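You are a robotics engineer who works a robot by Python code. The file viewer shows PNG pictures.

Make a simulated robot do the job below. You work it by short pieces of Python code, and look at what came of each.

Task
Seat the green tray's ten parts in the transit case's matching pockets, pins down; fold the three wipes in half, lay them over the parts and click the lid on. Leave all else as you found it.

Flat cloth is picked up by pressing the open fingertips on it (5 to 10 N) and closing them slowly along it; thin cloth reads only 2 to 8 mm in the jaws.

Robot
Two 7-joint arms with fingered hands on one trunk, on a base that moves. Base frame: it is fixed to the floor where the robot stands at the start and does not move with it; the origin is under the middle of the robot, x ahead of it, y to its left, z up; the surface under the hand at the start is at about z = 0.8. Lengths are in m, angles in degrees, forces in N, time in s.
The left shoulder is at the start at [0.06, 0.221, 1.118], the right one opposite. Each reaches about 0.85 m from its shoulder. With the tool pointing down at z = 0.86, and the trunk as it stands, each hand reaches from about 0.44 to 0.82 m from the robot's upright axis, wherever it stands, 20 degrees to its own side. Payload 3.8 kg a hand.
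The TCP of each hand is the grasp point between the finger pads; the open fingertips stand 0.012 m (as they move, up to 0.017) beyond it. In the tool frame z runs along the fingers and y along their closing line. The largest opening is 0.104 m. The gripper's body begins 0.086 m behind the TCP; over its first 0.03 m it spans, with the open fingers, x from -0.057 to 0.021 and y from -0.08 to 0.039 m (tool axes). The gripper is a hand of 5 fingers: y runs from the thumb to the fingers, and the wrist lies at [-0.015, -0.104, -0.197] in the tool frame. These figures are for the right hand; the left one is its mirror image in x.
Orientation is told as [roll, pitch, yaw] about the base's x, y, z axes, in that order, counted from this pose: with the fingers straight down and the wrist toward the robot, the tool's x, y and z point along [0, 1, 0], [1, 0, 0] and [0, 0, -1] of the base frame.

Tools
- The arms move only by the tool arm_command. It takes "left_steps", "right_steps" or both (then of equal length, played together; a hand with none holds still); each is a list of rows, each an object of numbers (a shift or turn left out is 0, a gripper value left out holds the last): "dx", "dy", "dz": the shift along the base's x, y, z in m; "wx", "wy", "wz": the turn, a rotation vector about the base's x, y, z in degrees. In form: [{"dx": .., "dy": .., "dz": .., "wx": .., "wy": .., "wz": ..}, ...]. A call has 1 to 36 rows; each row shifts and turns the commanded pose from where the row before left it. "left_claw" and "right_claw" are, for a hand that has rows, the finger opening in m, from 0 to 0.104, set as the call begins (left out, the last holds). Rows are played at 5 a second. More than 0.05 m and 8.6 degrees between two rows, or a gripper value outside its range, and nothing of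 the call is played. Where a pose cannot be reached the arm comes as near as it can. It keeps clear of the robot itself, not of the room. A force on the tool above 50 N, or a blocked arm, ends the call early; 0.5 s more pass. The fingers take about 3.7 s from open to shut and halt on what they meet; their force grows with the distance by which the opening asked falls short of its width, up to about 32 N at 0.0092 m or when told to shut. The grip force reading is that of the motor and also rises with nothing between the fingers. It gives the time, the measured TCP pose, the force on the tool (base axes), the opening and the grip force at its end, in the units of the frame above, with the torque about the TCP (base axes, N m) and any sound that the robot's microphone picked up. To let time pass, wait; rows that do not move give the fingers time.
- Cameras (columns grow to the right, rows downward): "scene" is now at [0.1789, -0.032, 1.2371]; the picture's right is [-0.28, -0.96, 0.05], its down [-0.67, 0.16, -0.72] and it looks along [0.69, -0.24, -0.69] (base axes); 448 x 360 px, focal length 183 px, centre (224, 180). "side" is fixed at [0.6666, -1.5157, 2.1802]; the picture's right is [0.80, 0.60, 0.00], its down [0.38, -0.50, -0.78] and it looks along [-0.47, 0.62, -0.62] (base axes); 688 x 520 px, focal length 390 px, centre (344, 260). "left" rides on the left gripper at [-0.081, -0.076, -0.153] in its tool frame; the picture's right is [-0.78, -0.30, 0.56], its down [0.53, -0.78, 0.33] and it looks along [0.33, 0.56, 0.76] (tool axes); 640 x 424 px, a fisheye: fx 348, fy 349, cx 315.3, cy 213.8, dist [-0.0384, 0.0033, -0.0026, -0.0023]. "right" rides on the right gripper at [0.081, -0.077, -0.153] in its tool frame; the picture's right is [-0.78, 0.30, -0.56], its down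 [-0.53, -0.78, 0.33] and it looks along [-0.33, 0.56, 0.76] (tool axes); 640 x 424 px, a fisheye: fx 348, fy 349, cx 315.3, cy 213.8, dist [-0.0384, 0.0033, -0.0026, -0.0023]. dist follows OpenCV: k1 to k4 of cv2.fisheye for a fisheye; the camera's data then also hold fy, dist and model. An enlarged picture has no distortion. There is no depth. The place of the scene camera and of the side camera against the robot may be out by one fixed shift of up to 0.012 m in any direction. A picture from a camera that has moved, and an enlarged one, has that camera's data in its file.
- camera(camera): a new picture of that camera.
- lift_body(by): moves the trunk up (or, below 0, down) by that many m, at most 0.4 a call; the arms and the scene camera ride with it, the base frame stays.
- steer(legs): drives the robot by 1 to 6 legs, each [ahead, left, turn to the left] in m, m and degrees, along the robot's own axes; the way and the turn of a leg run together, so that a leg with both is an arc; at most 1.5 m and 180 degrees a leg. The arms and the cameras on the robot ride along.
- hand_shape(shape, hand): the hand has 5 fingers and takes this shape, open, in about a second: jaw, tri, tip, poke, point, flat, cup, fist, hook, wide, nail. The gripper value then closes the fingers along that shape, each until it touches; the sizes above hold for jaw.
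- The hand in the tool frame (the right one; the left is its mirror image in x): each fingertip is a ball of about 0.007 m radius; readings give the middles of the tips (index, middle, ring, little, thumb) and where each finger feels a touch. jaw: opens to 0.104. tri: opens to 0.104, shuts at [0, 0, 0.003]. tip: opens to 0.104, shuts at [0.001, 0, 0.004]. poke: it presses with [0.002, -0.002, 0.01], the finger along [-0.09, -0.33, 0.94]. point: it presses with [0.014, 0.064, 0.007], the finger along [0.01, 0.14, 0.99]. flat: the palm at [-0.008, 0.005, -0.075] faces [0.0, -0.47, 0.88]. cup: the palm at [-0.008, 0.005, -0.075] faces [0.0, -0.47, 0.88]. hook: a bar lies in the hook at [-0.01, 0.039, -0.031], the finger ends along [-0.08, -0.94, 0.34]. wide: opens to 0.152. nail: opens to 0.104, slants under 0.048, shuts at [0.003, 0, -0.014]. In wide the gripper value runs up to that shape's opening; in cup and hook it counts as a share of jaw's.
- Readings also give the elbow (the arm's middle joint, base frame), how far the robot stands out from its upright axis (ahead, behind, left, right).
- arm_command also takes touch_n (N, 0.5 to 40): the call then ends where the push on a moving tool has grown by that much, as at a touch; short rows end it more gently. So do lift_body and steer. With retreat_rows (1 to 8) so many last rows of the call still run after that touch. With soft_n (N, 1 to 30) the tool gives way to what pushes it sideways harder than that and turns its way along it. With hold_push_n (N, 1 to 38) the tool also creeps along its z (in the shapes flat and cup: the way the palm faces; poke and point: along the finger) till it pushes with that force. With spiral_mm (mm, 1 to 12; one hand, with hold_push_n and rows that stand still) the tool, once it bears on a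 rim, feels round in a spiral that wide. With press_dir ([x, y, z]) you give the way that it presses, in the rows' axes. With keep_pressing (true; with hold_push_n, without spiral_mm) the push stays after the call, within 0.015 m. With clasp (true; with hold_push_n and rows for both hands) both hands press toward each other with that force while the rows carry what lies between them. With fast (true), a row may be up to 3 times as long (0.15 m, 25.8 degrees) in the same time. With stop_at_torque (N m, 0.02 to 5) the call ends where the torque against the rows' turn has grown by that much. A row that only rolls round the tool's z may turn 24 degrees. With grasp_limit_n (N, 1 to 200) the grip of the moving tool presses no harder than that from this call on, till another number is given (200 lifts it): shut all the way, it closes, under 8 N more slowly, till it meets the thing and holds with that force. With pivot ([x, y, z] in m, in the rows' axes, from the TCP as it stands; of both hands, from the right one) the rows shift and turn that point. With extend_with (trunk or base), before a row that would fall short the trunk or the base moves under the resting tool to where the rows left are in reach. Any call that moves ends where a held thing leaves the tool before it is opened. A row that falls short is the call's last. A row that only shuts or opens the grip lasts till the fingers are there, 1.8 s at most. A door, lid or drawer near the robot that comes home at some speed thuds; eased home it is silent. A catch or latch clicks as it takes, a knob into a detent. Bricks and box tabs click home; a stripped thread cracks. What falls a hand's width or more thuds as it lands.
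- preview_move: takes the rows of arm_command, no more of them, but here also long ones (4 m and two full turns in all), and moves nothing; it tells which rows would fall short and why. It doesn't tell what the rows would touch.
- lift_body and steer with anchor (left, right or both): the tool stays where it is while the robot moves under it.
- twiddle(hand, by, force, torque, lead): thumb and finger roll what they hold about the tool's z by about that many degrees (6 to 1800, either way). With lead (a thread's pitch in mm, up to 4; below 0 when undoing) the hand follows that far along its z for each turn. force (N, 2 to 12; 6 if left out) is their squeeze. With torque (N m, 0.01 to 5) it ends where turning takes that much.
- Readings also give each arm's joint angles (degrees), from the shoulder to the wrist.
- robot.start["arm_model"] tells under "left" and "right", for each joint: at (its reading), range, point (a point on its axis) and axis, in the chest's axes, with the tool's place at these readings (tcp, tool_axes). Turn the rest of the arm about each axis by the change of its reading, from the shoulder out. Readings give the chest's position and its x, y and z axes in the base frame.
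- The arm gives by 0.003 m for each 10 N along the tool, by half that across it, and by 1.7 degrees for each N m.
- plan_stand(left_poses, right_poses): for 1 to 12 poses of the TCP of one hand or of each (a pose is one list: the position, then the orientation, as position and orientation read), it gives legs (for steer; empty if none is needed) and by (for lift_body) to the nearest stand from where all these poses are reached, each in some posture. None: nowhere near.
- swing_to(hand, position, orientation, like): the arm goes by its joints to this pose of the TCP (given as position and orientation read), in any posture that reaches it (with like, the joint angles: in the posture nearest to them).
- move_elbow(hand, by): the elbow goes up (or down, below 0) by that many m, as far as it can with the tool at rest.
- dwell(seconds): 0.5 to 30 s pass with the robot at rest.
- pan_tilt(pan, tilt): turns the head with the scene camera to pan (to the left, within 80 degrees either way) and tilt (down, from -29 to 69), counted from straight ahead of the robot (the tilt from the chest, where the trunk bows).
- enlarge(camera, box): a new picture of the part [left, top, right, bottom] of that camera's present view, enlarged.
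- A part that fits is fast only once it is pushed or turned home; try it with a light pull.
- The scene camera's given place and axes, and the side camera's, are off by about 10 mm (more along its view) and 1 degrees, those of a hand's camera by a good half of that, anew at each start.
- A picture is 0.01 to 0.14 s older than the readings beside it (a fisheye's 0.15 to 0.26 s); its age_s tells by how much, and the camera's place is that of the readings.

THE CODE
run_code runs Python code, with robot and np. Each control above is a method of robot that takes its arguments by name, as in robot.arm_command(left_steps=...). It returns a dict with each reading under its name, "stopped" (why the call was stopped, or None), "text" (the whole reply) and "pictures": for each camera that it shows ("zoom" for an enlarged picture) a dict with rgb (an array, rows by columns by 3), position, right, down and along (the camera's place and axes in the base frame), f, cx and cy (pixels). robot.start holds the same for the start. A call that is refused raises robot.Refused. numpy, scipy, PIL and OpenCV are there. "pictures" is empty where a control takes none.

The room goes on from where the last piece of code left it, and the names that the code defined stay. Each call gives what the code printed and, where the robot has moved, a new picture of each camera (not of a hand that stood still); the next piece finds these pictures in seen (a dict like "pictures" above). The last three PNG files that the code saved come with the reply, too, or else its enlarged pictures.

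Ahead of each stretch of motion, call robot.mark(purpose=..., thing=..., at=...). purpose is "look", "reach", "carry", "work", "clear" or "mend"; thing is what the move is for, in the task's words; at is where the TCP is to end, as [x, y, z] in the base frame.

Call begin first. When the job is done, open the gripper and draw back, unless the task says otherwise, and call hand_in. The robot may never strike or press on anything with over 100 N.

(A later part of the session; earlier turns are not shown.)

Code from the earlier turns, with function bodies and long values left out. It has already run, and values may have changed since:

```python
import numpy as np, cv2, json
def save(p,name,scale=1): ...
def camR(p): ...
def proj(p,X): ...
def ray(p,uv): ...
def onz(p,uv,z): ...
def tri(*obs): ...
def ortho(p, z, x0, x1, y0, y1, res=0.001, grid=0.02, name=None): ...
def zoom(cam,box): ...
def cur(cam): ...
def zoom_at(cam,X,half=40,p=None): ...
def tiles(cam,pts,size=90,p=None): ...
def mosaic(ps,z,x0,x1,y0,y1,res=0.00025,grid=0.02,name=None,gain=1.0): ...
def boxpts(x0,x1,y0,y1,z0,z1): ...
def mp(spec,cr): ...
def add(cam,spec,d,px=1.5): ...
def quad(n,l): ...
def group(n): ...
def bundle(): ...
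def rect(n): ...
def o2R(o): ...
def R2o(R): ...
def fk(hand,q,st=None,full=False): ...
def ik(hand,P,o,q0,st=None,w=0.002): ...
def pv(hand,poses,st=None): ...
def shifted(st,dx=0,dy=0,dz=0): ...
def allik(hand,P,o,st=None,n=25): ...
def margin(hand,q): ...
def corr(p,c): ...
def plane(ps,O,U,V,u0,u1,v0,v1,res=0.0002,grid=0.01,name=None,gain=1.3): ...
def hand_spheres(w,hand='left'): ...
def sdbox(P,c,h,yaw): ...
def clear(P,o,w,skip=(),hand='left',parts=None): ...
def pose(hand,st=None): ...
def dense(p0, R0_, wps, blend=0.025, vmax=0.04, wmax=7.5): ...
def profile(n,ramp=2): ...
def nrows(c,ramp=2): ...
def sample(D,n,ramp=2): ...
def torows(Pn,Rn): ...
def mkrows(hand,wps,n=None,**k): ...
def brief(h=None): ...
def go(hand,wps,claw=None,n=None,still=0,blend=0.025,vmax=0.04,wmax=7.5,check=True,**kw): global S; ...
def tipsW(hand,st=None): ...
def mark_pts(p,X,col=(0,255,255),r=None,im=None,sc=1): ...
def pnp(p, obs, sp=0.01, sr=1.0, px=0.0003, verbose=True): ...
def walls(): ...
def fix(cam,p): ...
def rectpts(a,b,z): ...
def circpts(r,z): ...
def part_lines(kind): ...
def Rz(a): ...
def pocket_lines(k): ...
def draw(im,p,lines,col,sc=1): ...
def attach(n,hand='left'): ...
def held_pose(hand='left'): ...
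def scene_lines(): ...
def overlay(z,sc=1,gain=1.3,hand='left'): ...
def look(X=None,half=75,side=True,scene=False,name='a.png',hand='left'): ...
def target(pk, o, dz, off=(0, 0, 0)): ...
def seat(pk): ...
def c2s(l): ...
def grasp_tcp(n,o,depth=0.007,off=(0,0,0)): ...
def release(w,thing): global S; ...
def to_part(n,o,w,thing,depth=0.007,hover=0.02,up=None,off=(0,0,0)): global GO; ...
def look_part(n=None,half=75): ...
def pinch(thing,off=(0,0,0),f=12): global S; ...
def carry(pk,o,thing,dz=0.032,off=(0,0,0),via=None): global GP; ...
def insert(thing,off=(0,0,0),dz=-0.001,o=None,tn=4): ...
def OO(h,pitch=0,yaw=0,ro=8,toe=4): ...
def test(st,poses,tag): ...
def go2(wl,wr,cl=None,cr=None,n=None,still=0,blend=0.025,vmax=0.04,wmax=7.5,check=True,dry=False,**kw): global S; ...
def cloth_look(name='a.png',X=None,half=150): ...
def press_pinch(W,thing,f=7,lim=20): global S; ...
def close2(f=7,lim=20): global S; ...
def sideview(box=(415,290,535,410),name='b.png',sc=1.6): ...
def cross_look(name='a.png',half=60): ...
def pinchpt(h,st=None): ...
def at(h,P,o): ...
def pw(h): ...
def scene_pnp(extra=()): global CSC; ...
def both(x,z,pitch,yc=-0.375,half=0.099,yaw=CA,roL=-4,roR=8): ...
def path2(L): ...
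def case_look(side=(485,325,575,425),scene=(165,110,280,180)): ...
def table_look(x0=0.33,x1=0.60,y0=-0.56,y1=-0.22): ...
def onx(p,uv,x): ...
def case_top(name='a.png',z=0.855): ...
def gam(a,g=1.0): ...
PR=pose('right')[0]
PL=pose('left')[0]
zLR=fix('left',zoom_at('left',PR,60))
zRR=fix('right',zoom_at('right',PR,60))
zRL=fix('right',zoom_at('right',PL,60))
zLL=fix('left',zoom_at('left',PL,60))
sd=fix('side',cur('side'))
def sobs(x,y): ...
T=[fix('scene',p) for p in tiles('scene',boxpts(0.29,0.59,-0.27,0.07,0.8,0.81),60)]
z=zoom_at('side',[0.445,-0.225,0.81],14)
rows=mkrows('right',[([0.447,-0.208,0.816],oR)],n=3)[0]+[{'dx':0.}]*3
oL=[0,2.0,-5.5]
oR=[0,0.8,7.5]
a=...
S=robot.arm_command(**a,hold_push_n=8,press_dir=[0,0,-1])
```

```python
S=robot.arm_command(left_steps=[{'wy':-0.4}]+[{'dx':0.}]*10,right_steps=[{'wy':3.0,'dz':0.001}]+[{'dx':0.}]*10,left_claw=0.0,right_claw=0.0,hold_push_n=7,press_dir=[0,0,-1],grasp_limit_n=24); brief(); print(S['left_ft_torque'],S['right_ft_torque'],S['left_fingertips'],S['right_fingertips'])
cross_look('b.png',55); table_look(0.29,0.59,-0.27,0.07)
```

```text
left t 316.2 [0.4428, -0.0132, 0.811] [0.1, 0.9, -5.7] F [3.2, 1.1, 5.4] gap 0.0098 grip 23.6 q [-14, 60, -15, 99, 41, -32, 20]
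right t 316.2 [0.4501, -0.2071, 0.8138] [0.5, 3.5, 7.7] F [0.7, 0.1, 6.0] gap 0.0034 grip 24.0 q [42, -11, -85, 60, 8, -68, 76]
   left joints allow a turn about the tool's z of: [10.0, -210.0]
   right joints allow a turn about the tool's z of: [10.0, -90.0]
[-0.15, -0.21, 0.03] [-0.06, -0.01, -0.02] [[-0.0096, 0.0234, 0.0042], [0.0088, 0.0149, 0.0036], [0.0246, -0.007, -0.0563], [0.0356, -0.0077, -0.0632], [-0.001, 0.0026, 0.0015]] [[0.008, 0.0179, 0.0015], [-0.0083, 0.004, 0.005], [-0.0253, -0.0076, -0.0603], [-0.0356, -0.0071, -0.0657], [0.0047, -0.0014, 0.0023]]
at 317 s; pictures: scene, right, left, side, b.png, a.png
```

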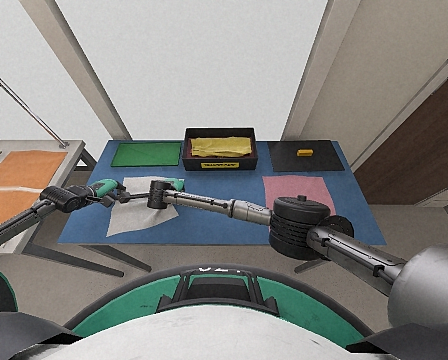

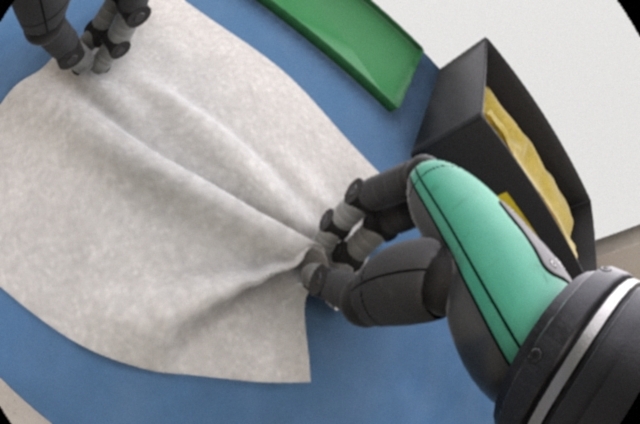

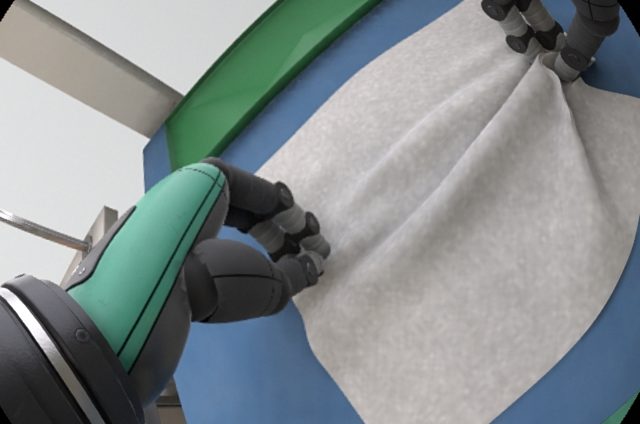

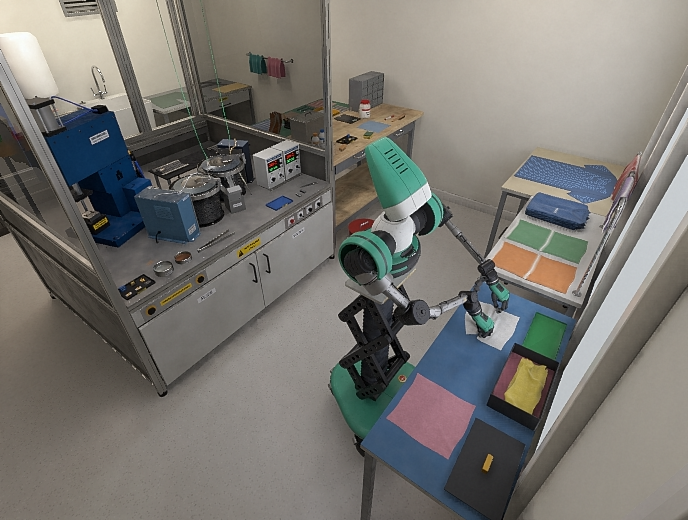

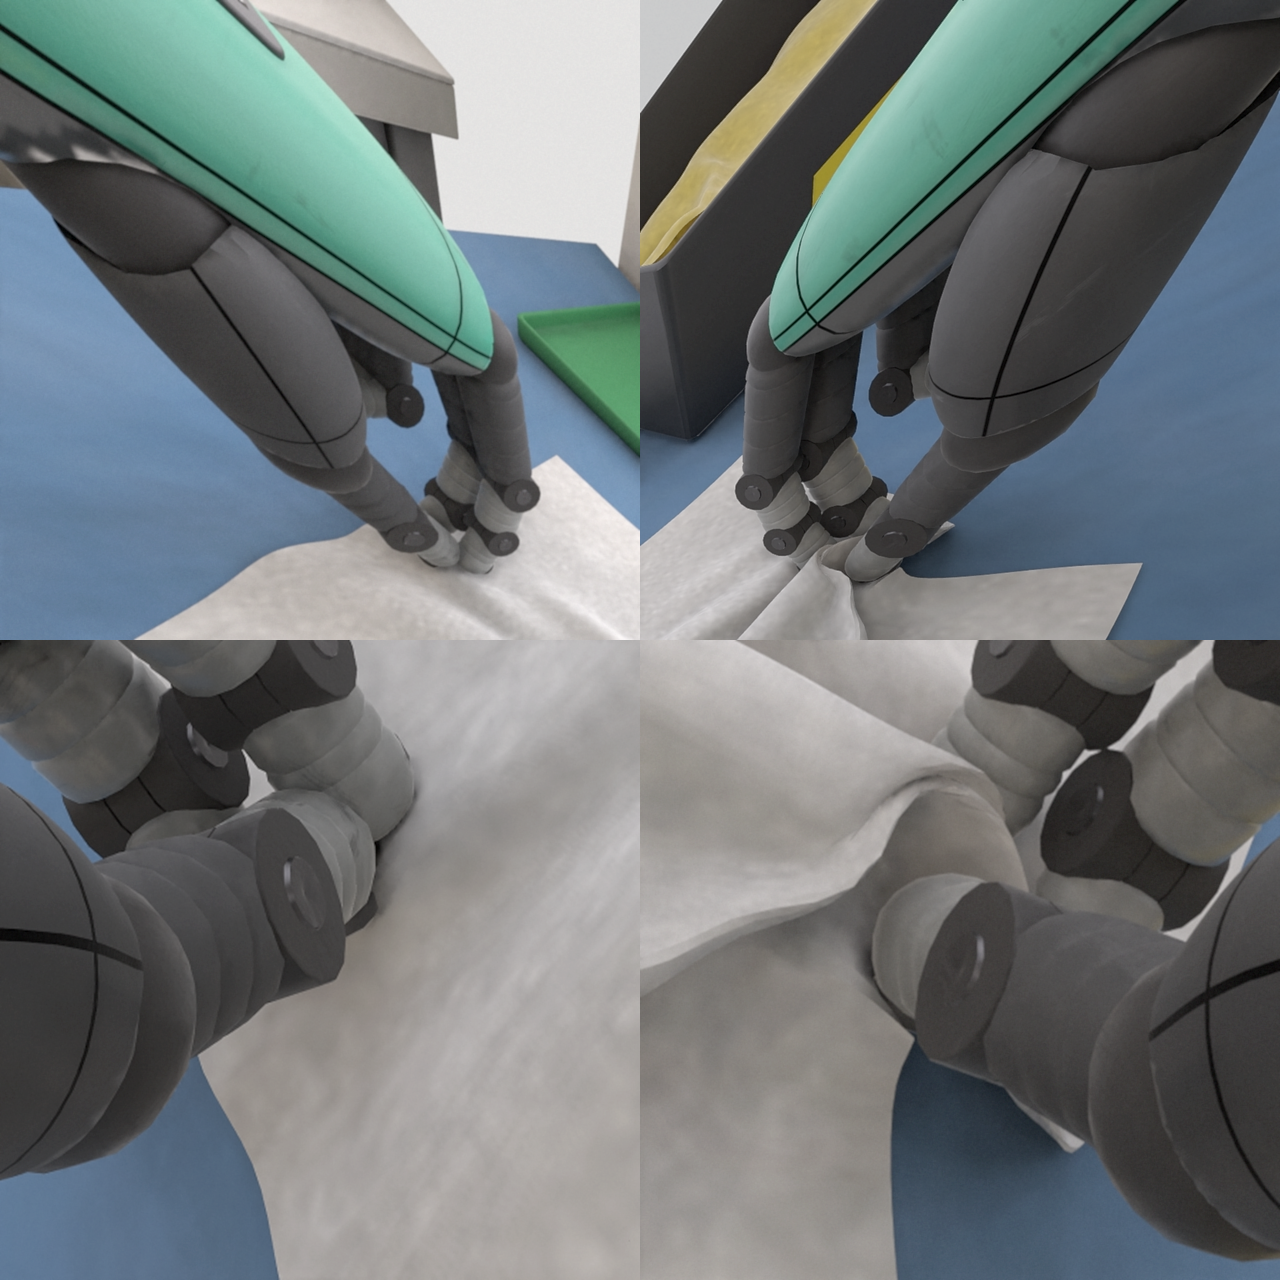

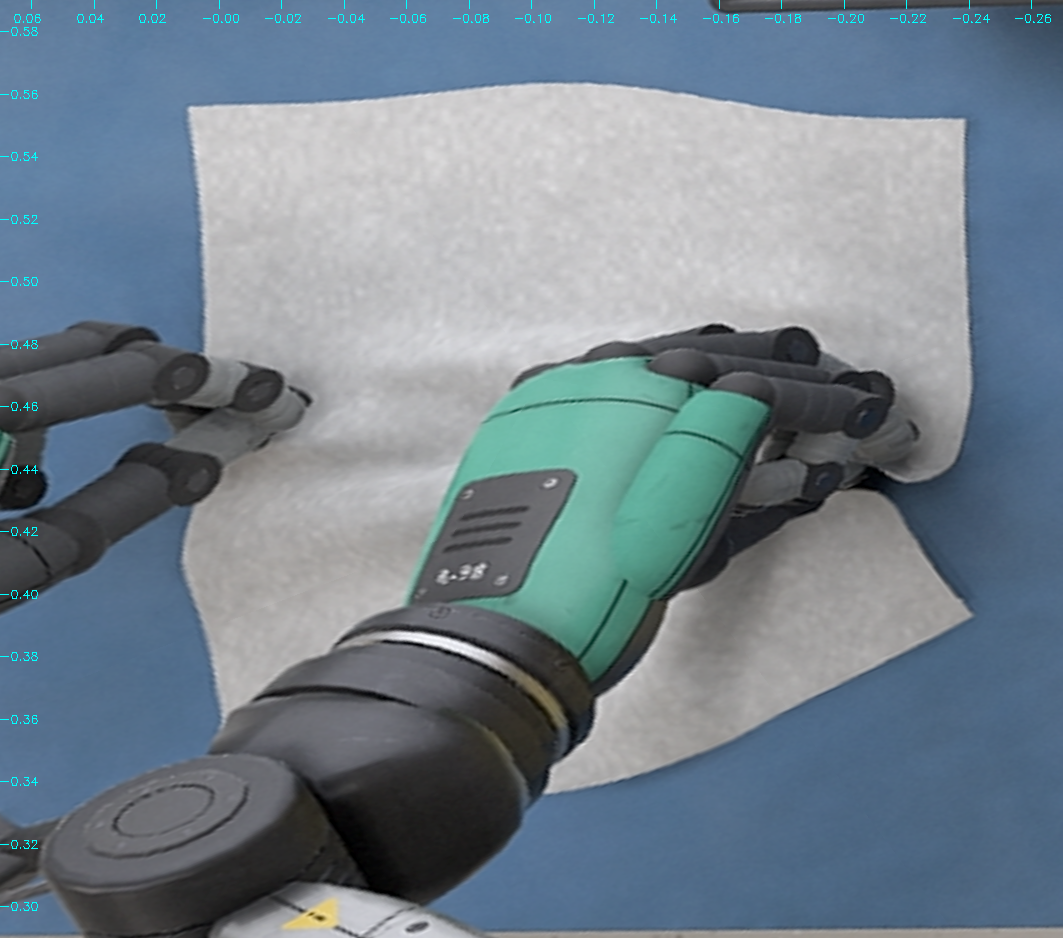

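```python
robot.mark(purpose='mend',thing='white wipe: centre the ridge and grip anew',at=[0.446,-0.21,0.815])
oL=[0,-1.5,-5.5]
rows=mkrows('left',[([0.4425,-0.0135,0.819],[0,0.5,-5.5]),([0.436,-0.017,0.824],oL)],n=5)[0]+[{'dx':0.}]*2
S=robot.arm_command(left_steps=rows,left_claw=0.047); brief('left'); TL0=np.array(S['left_ft_torque']); print(TL0)
rows=[{'wy':-3.5},{'wy':-3.5}]+[{'dx':-0.0007,'dy':-0.0009}]*7+[{'dx':0.}]*2
S=robot.arm_command(right_steps=rows,right_claw=0.06,hold_push_n=2.5,press_dir=[0,0,-1]); brief('right'); print(S['right_ft_torque'],S['right_fingertips'])
cross_look('b.png',65); table_look(0.29,0.59,-0.27,0.07)
T=[fix('scene',p) for p in tiles('scene',boxpts(0.29,0.59,-0.27,0.07,0.8,0.81),60)]
mosaic(T,0.803,0.29,0.59,-0.27,0.07,0.0004,0.02,'c.png',gain=1.0);
```

```text
left t 318.3 [0.4331, -0.0171, 0.8205] [0.0, -0.6, -5.5] F [0.0, 0.6, -0.4] gap 0.0468 grip 0.1 q [-20, 61, -11, 103, 38, -30, 24]
   left joints allow a turn about the tool's z of: [10.0, -220.0]
[-0.1  -0.05 -0.03]
right t 321.0 [0.4449, -0.2136, 0.8146] [-0.5, -2.9, 7.8] F [1.4, 0.3, 3.1] gap 0.0627 grip 0.0 q [41, -8, -88, 66, 0, -69, 82]
   right joints allow a turn about the tool's z of: [10.0, -70.0]
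[-0.03, 0.16, -0.02] [[0.0085, 0.0376, 0.0037], [-0.0088, 0.0369, 0.0036], [-0.0258, -0.0063, -0.0558], [-0.0356, -0.0084, -0.0622], [-0.0002, -0.0412, 0.0031]]
at 321 s; pictures: scene, right, left, side, b.png, a.png, c.png
```

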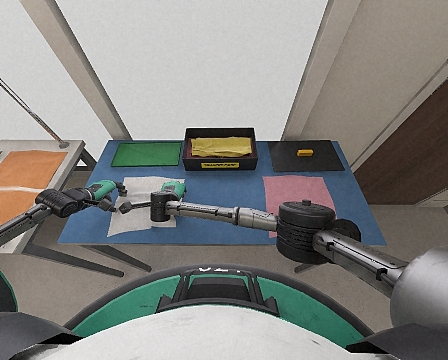

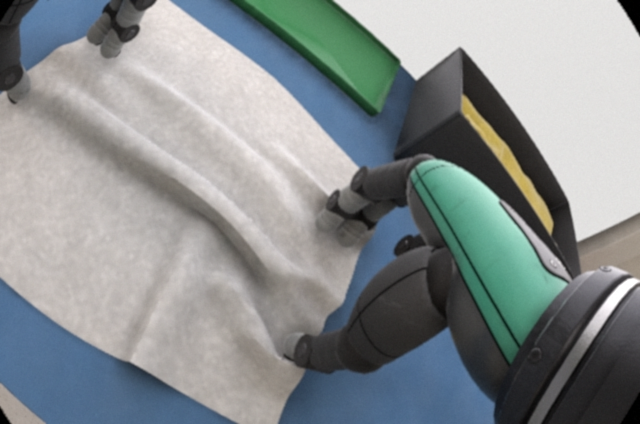

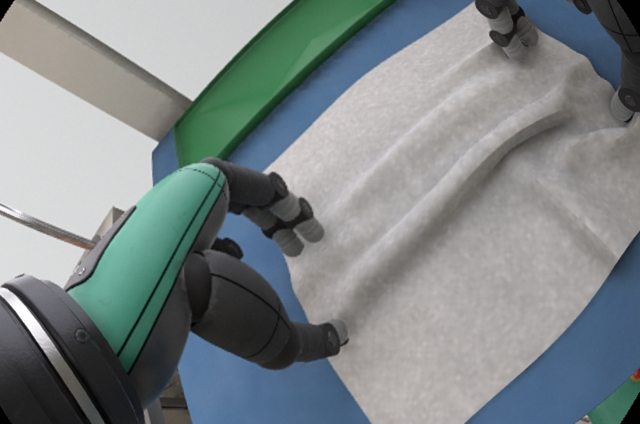

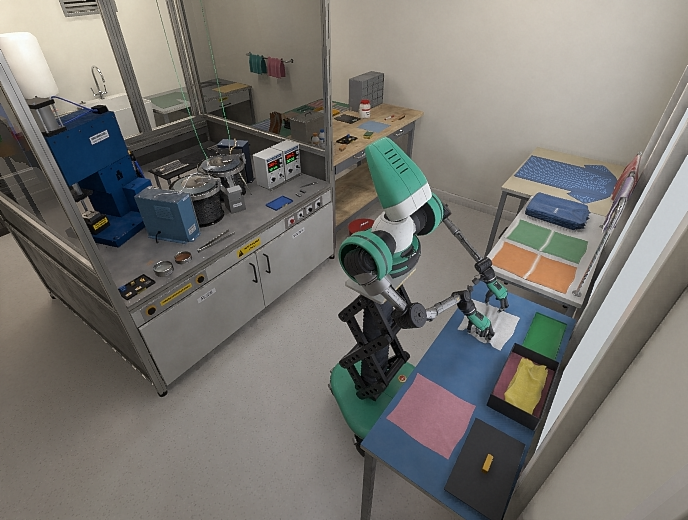

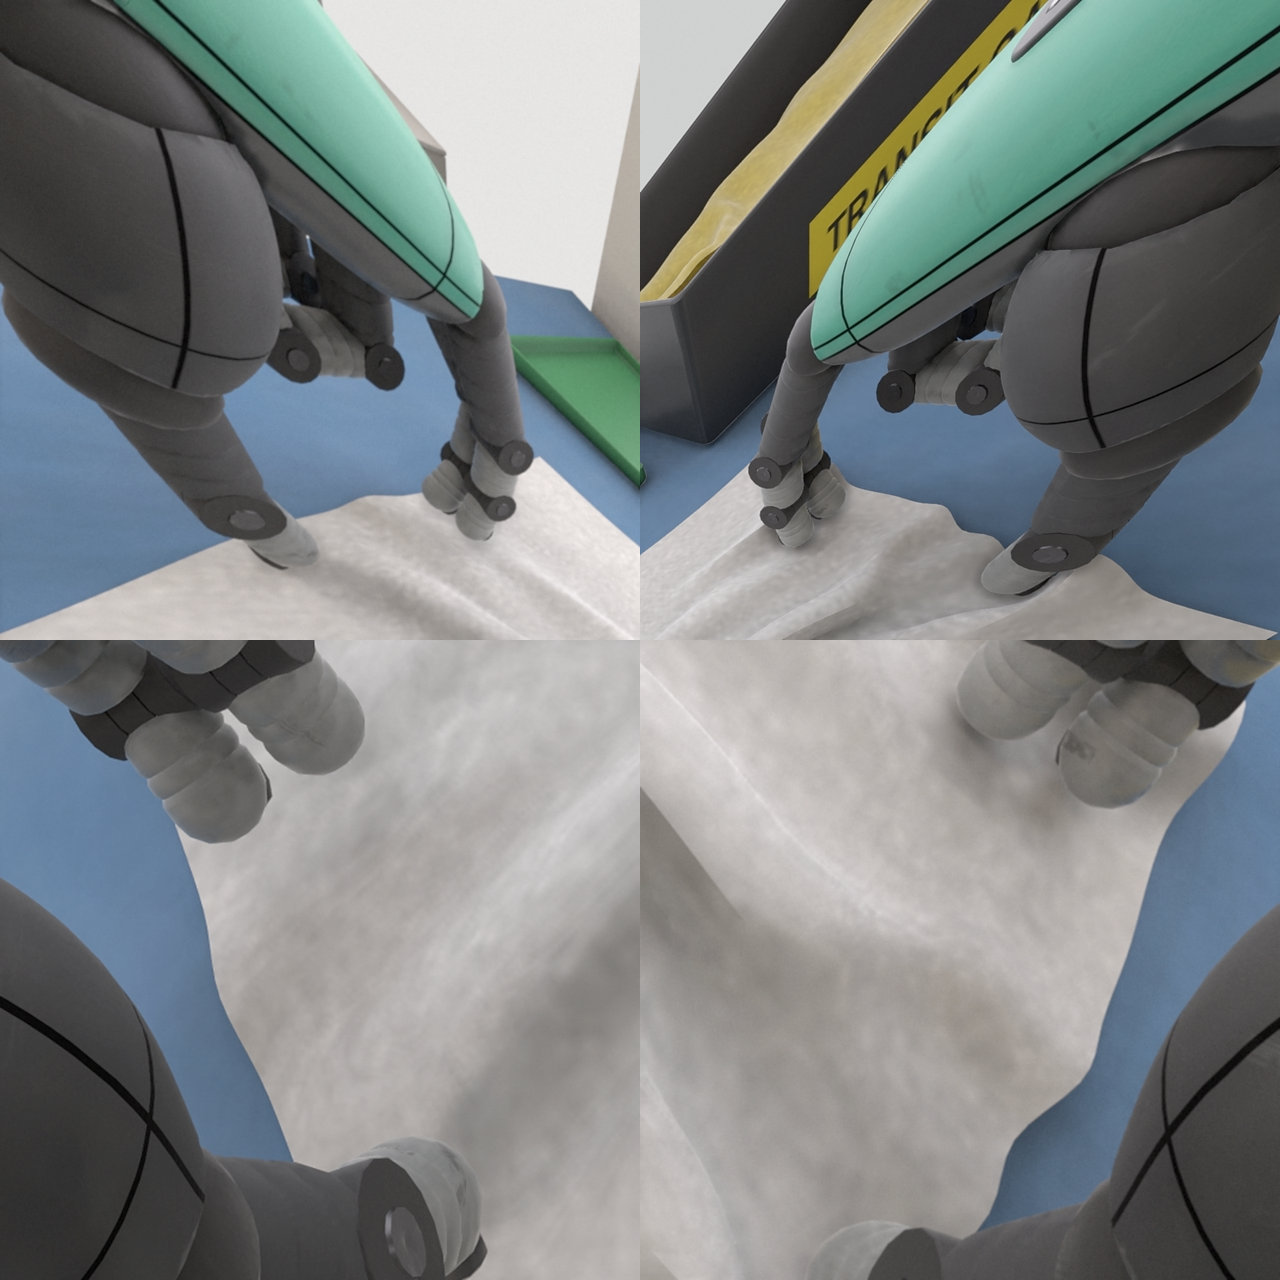

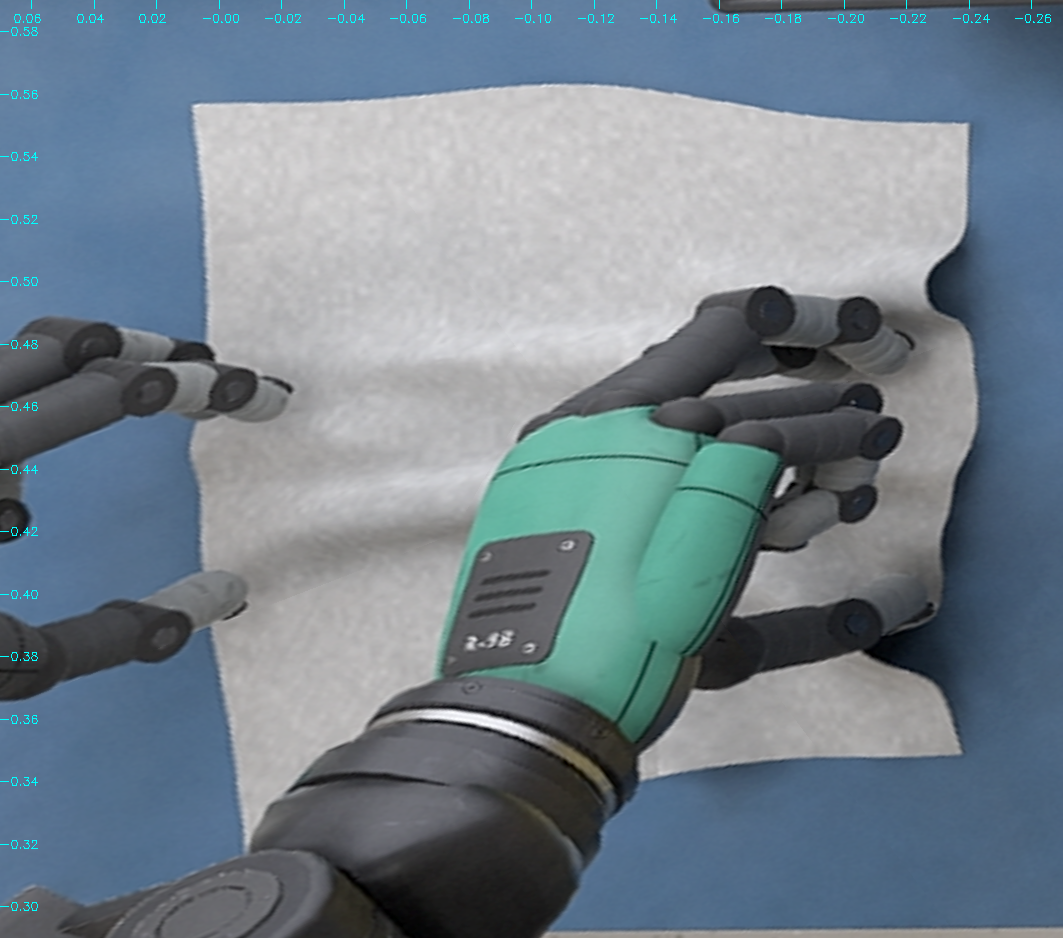

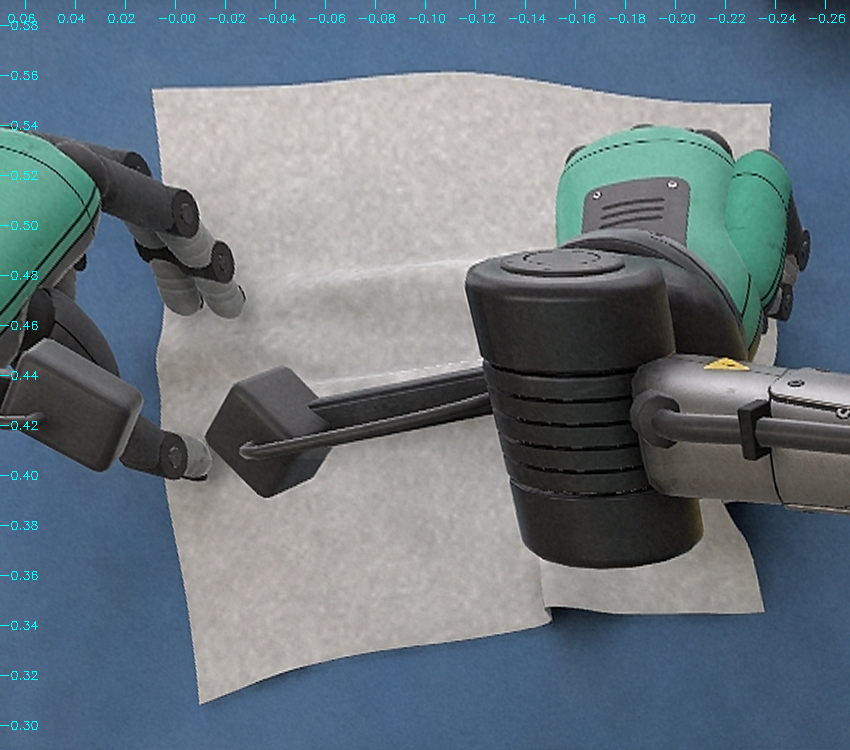

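```python
robot.mark(purpose='work',thing='push up the middle line of the white wipe',at=[0.468,-0.02,0.816])
oL=[0,-8,-5.5]
rows=mkrows('left',[([0.4325,-0.02,0.818],oL)],n=2)[0]+[{'dx':0.}]*3
S=robot.arm_command(left_steps=rows,hold_push_n=3,press_dir=[0,0,-1]); brief('left'); print(S['left_ft_torque'])
S=robot.arm_command(left_steps=[{'dx':0.005}]*7,hold_push_n=3,press_dir=[0,0,-1]); brief('left'); print(S['left_ft_torque'],S['left_fingertips'])
cross_look('b.png',65); table_look(0.29,0.59,-0.27,0.07)
```

```text
left t 322.7 [0.4319, -0.0198, 0.8154] [0.0, -7.9, -5.4] F [-0.8, 1.7, 3.3] gap 0.0476 grip 0.1 q [-26, 56, -6, 103, 30, -22, 25]
   left_touch: [-, -, -, -, [-0.003, -0.0347, 0.011]]
   left joints allow a turn about the tool's z of: [10.0, -90.0]
[-0.07, 0.04, -0.05]
left t 324.6 [0.4671, -0.0204, 0.816] [-0.1, -8.1, -5.4] F [-1.2, -0.2, 2.4] gap 0.0473 grip 0.0 q [-16, 56, -13, 98, 33, -24, 22]
   left joints allow a turn about the tool's z of: [10.0, -220.0]
[-0.08, 0.03, 0.0] [[-0.0076, 0.031, 0.004], [0.0092, 0.03, 0.0035], [0.0246, -0.007, -0.0563], [0.0362, -0.0079, -0.0609], [-0.0005, -0.0318, 0.0028]]
at 325 s; pictures: scene, right, left, side, b.png, a.png
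```

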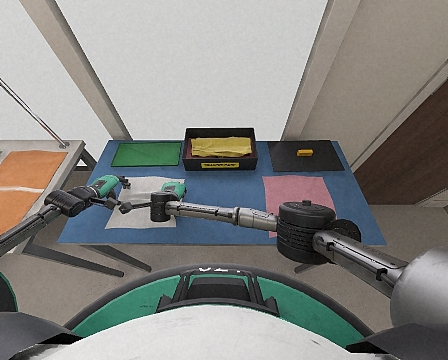

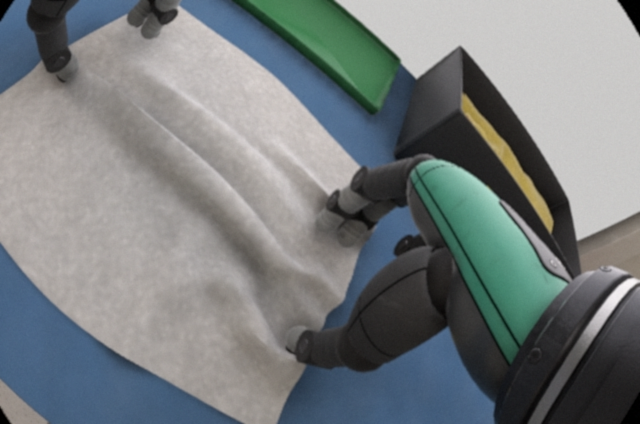

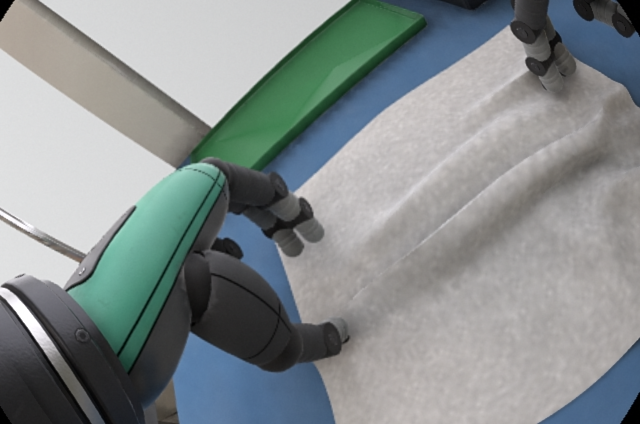

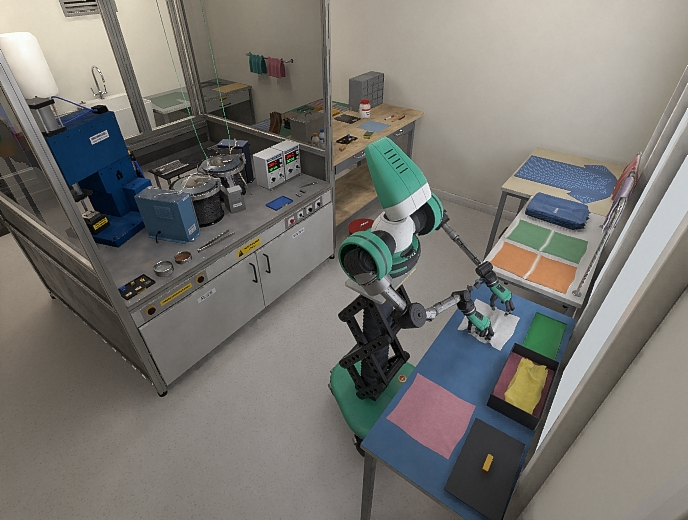

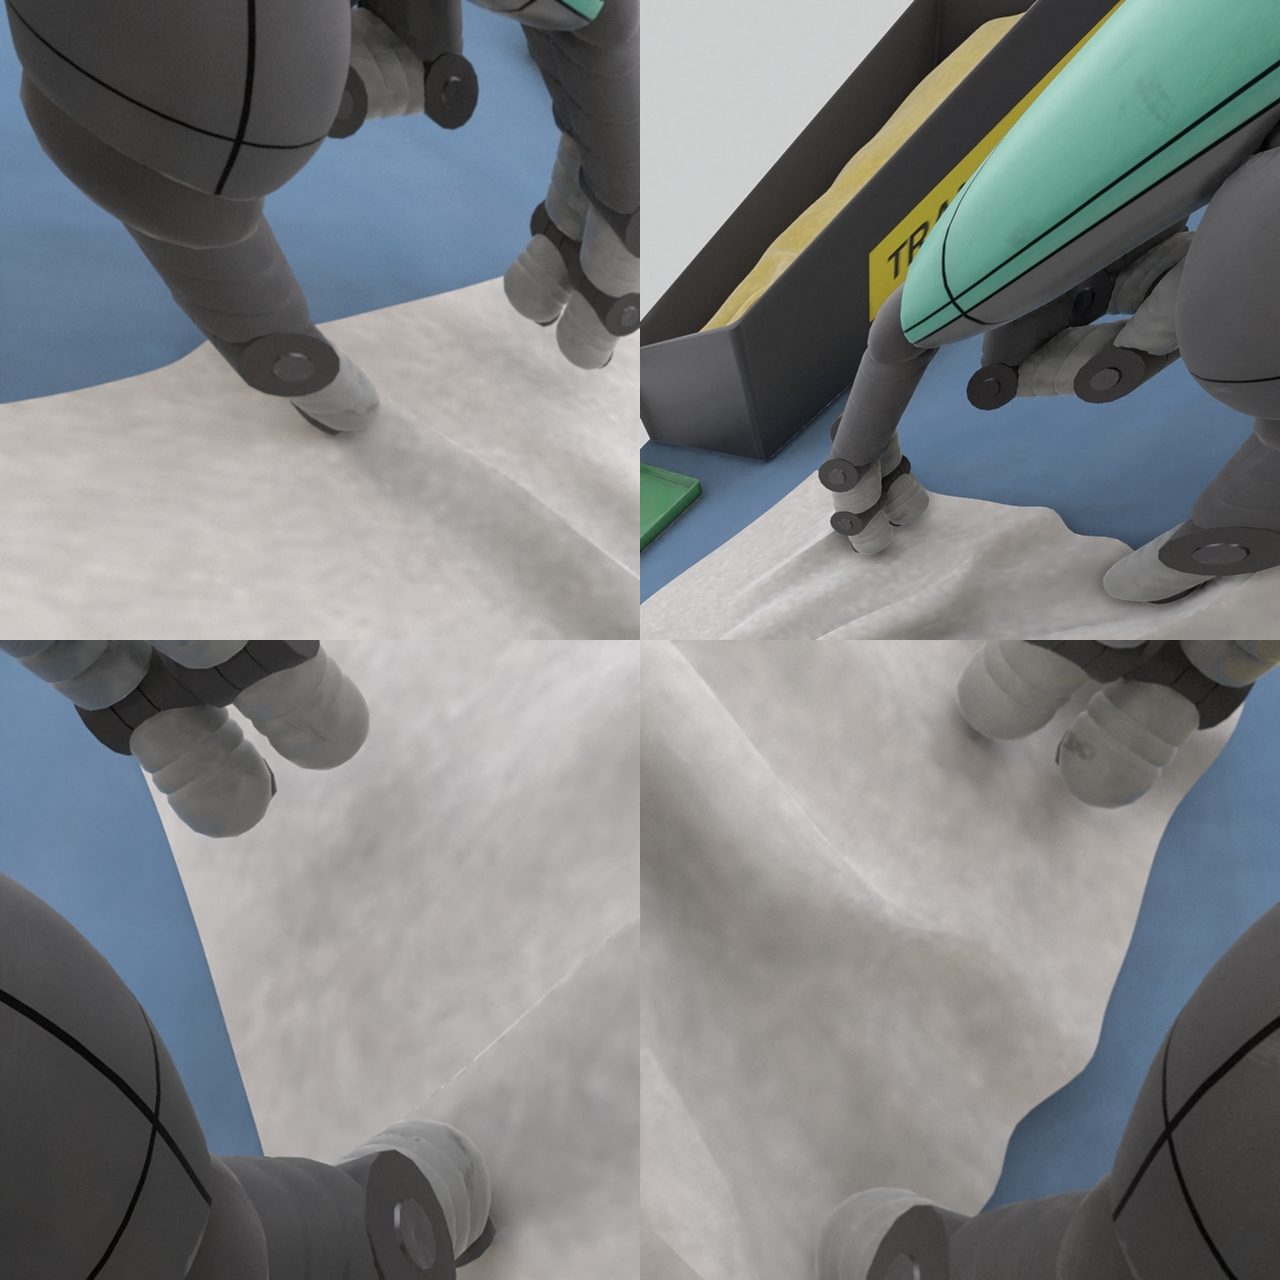

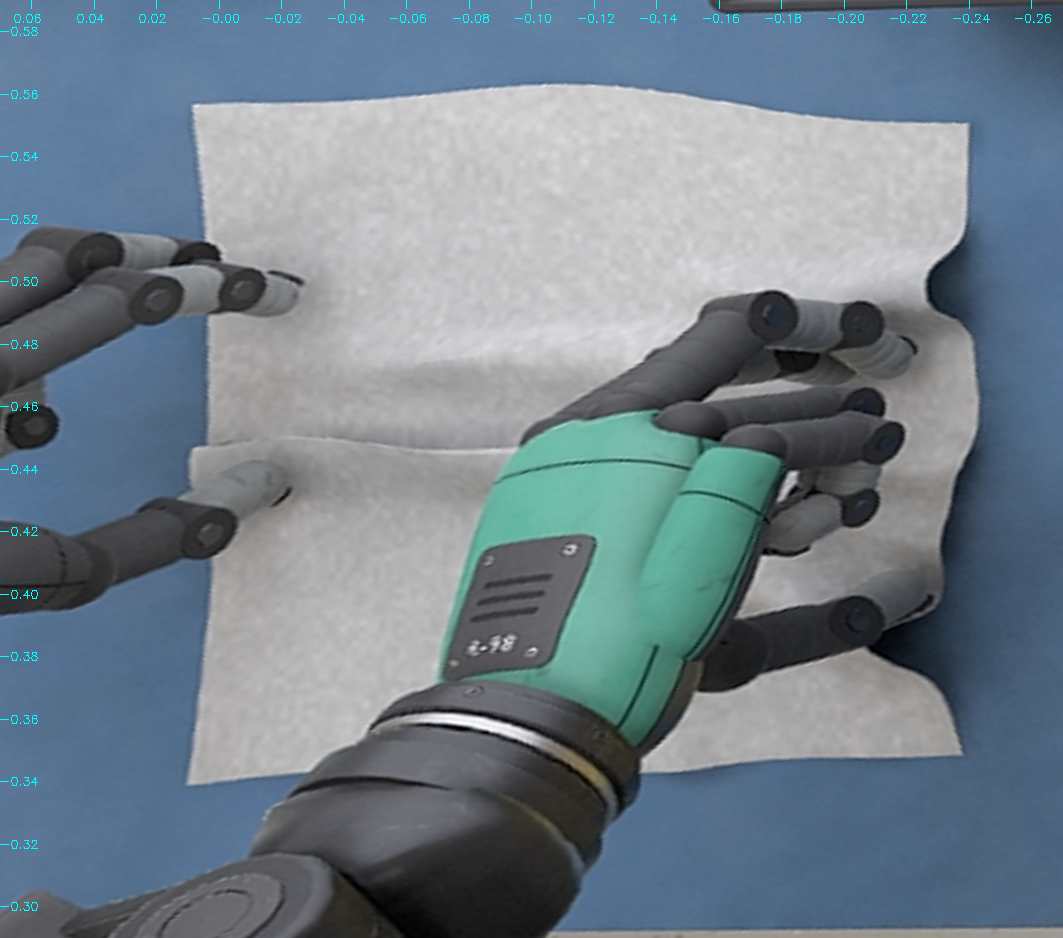

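```python
robot.mark(purpose='mend',thing='white wipe: open the pleat and level the fingertips',at=[0.438,-0.02,0.812])
rl=[{'dx':-0.006}]*4+[{'dx':-0.003,'wy':3.0,'dz':-0.0012},{'dx':-0.001,'wy':3.0,'dz':-0.0014},{'wy':2.2,'dz':-0.001}]+[{'dx':0.}]*3
rr=[{'dx':0.}]*5+[{'wy':1.5,'dz':-0.001},{'wy':1.4,'dz':-0.001}]+[{'dx':0.}]*3
S=robot.arm_command(left_steps=rl,right_steps=rr,hold_push_n=4.5,press_dir=[0,0,-1]); brief()
T0={'left':np.array([-0.09,-0.06,-0.02]),'right':np.array([0.0,0.03,-0.01])}; F0={'left':np.array([-0.1,0.5,-0.3]),'right':np.array([0.,0.,0.1])}
def bal():
    out={}
    for h in ('left','right'):
        F=np.array(S[h+'_wrist_force'])-F0[h]; T=np.array(S[h+'_ft_torque'])-T0[h]
        rx=(-0.011*F[0]-T[1])/max(F[2],0.5); t=np.array(S[h+'_fingertips']); yf=(t[0,1]+t[1,1])/2; yt=t[4,1]-0.003
        out[h]=(rx-yt)/(yf-yt); print(h,'Fz %.1f Fx %.1f rx %.4f finger share %.2f'%(F[2],F[0],rx,out[h]),'tips',t[[0,1,4]].tolist())
    return out
bal(); cross_look('b.png',65); table_look(0.29,0.59,-0.27,0.07)
```

```text
left t 327.1 [0.4401, -0.0204, 0.8104] [-0.7, -0.1, -5.1] F [1.5, 0.7, 3.1] gap 0.037 grip 3.4 q [-16, 60, -15, 100, 39, -30, 22]
right t 327.1 [0.445, -0.2148, 0.8129] [-0.2, -0.5, 7.5] F [-0.8, -0.1, 4.5] gap 0.0585 grip 0.0 q [41, -8, -87, 65, 3, -69, 80]
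   left joints allow a turn about the tool's z of: [10.0, -220.0]
   right joints allow a turn about the tool's z of: [10.0, -60.0]
left Fz 3.4 Fx 1.6 rx 0.0242 finger share 1.01 tips [[-0.0087, 0.0251, 0.0031], [0.009, 0.0227, 0.0027], [-0.0006, -0.0203, 0.0013]]
right Fz 4.4 Fx -0.8 rx 0.0270 finger share 0.87 tips [[0.0085, 0.0376, 0.0037], [-0.0086, 0.0356, 0.0043], [-0.0006, -0.0372, 0.0031]]
at 327 s; pictures: scene, left, side, b.png, a.png
```

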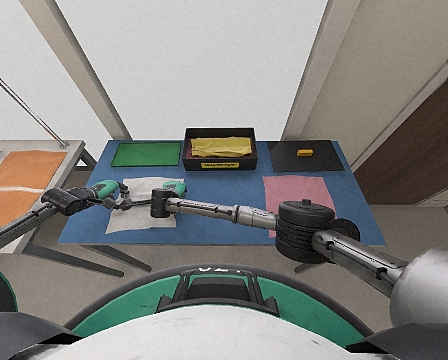

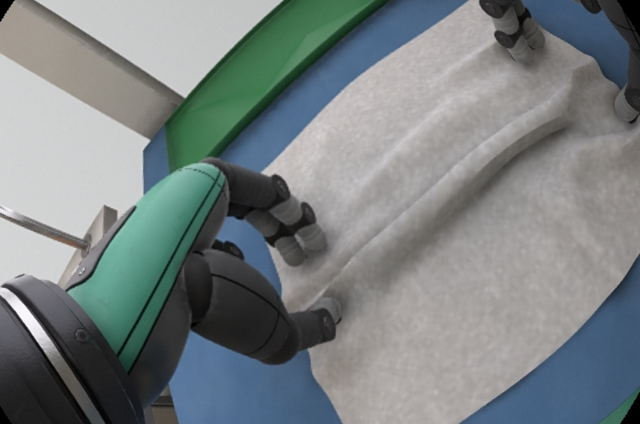

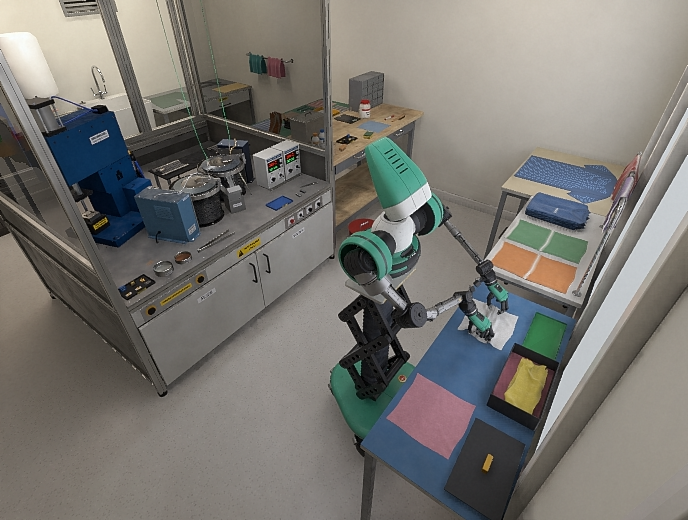

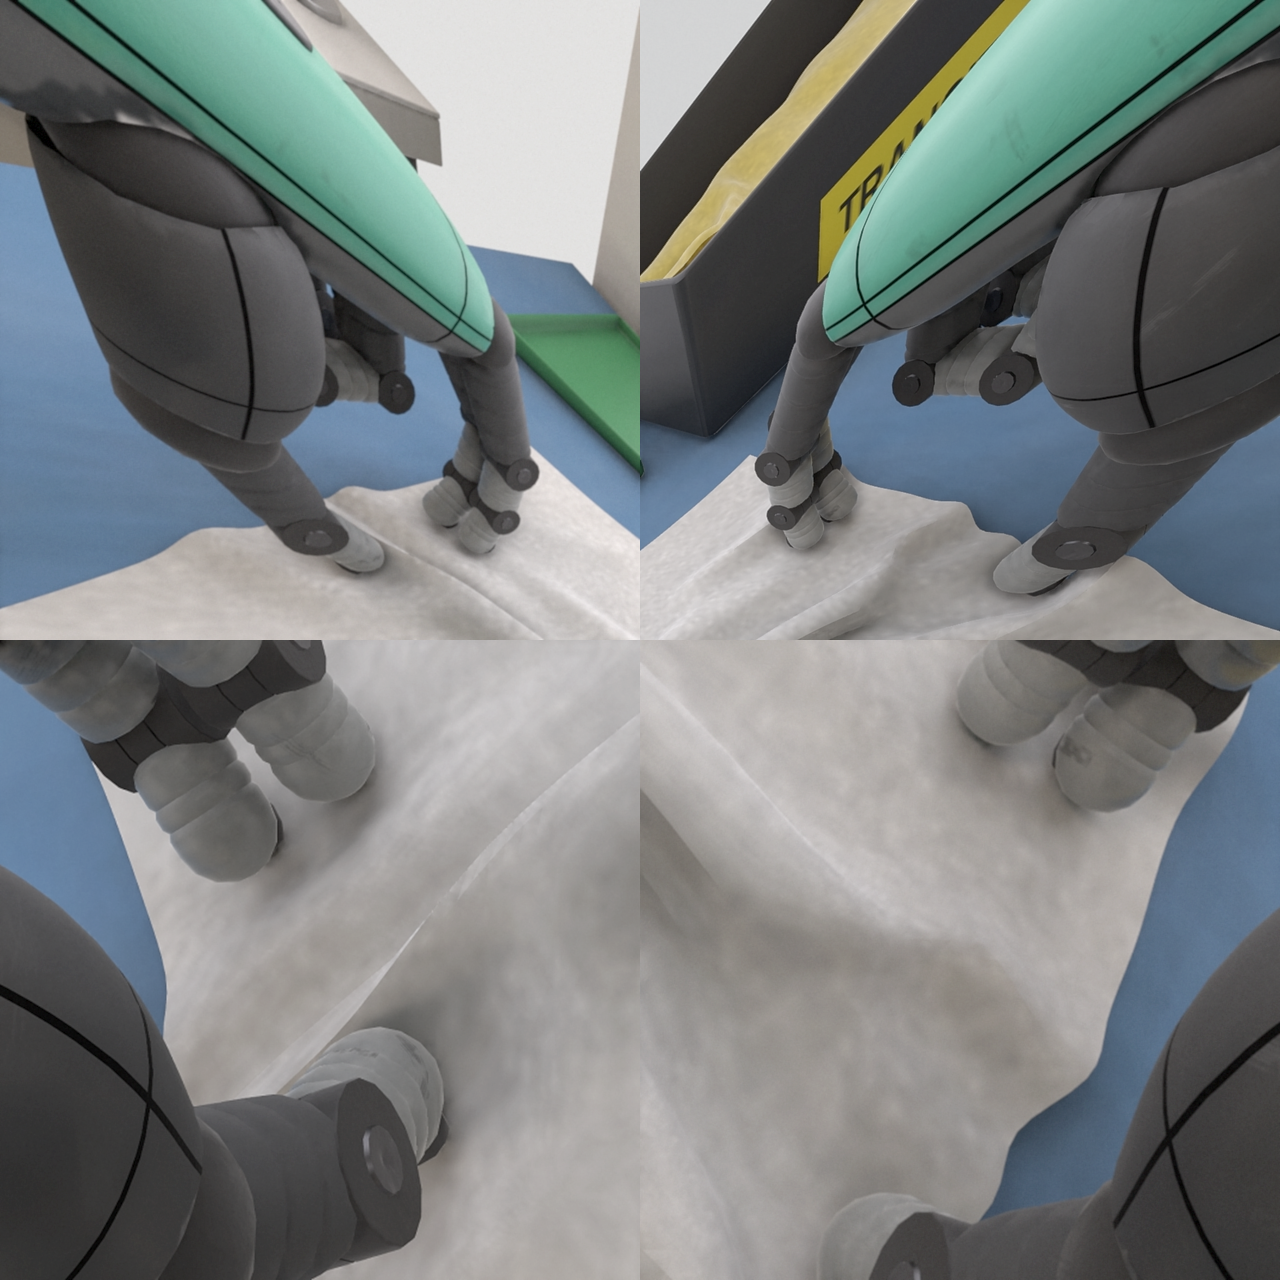

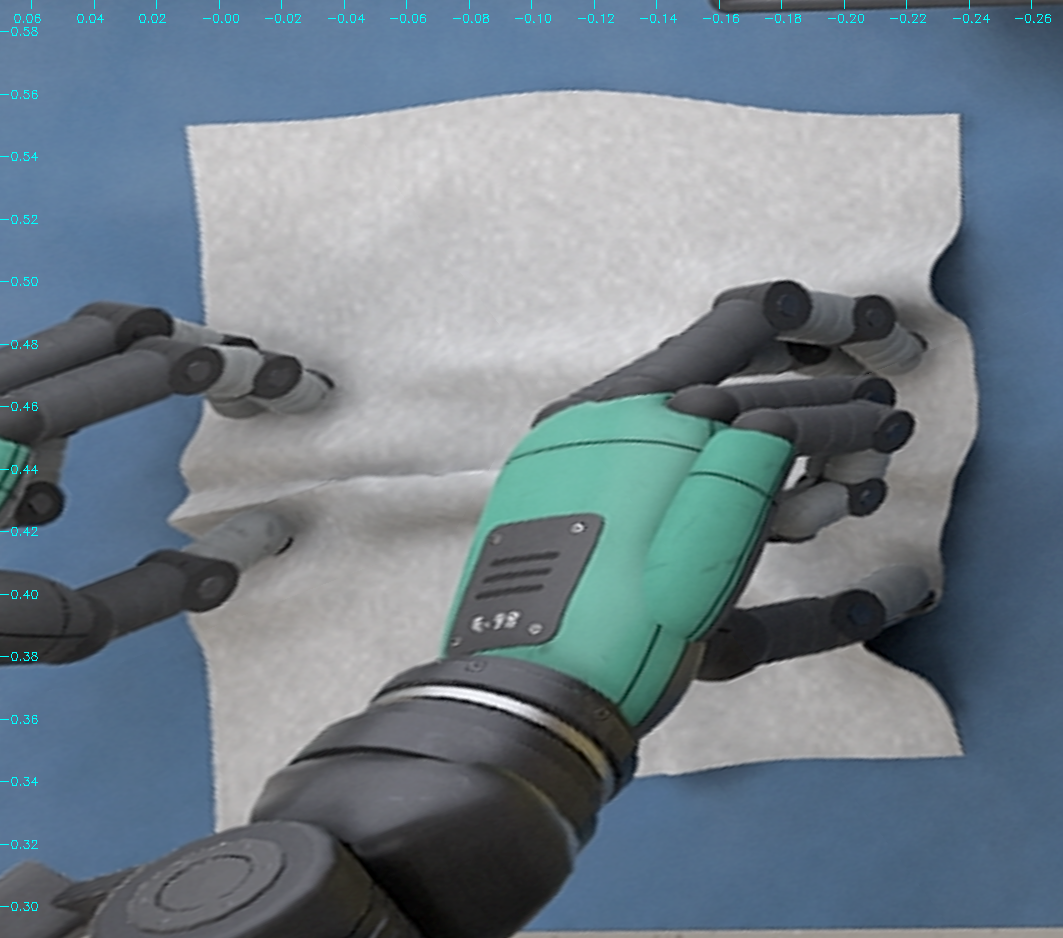

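```python
robot.mark(purpose='work',thing='pinch up the white wipe along its middle line',at=[0.44,-0.02,0.812])
S=robot.arm_command(left_steps=[{'wy':-0.6}]+[{'dx':0.}]*5,right_steps=[{'wy':-0.4}]+[{'dx':0.}]*5,left_claw=0.02,right_claw=0.034,hold_push_n=4.5,press_dir=[0,0,-1]); brief()
T0['left'][1]=-0.075
bal(); cross_look('b.png',60); table_look(0.29,0.59,-0.27,0.07)
```

```text
left t 328.9 [0.4405, -0.0207, 0.8112] [-0.7, -0.7, -5.1] F [0.6, 0.4, 4.8] gap 0.0199 grip 0.1 q [-16, 60, -14, 100, 38, -30, 23]
right t 328.9 [0.4453, -0.2148, 0.812] [-0.2, -0.7, 7.4] F [0.6, -1.0, 4.0] gap 0.0134 grip 4.9 q [41, -9, -87, 64, 2, -69, 80]
STOPPED stopped in row 6 (left hand): the held thing left the tool; the commanded pose is now the measured one
   left_touch: [-, -, -, -, [-0.0041, -0.0193, 0.0117]]
   left joints allow a turn about the tool's z of: [10.0, -220.0]
   right joints allow a turn about the tool's z of: [10.0, -60.0]
   stopped in row 6 (left hand): the held thing left the tool; the commanded pose is now the measured one
left Fz 5.1 Fx 0.7 rx -0.0084 finger share 0.28 tips [[-0.0088, 0.0201, 0.004], [0.0095, 0.018, 0.004], [0.0, -0.0163, 0.0032]]
right Fz 3.9 Fx 0.6 rx 0.0060 finger share 0.77 tips [[0.0088, 0.0109, 0.0027], [-0.0089, 0.0122, 0.0027], [0.0018, -0.0099, 0.0004]]
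at 329 s; pictures: scene, right, left, side, b.png, a.png
```

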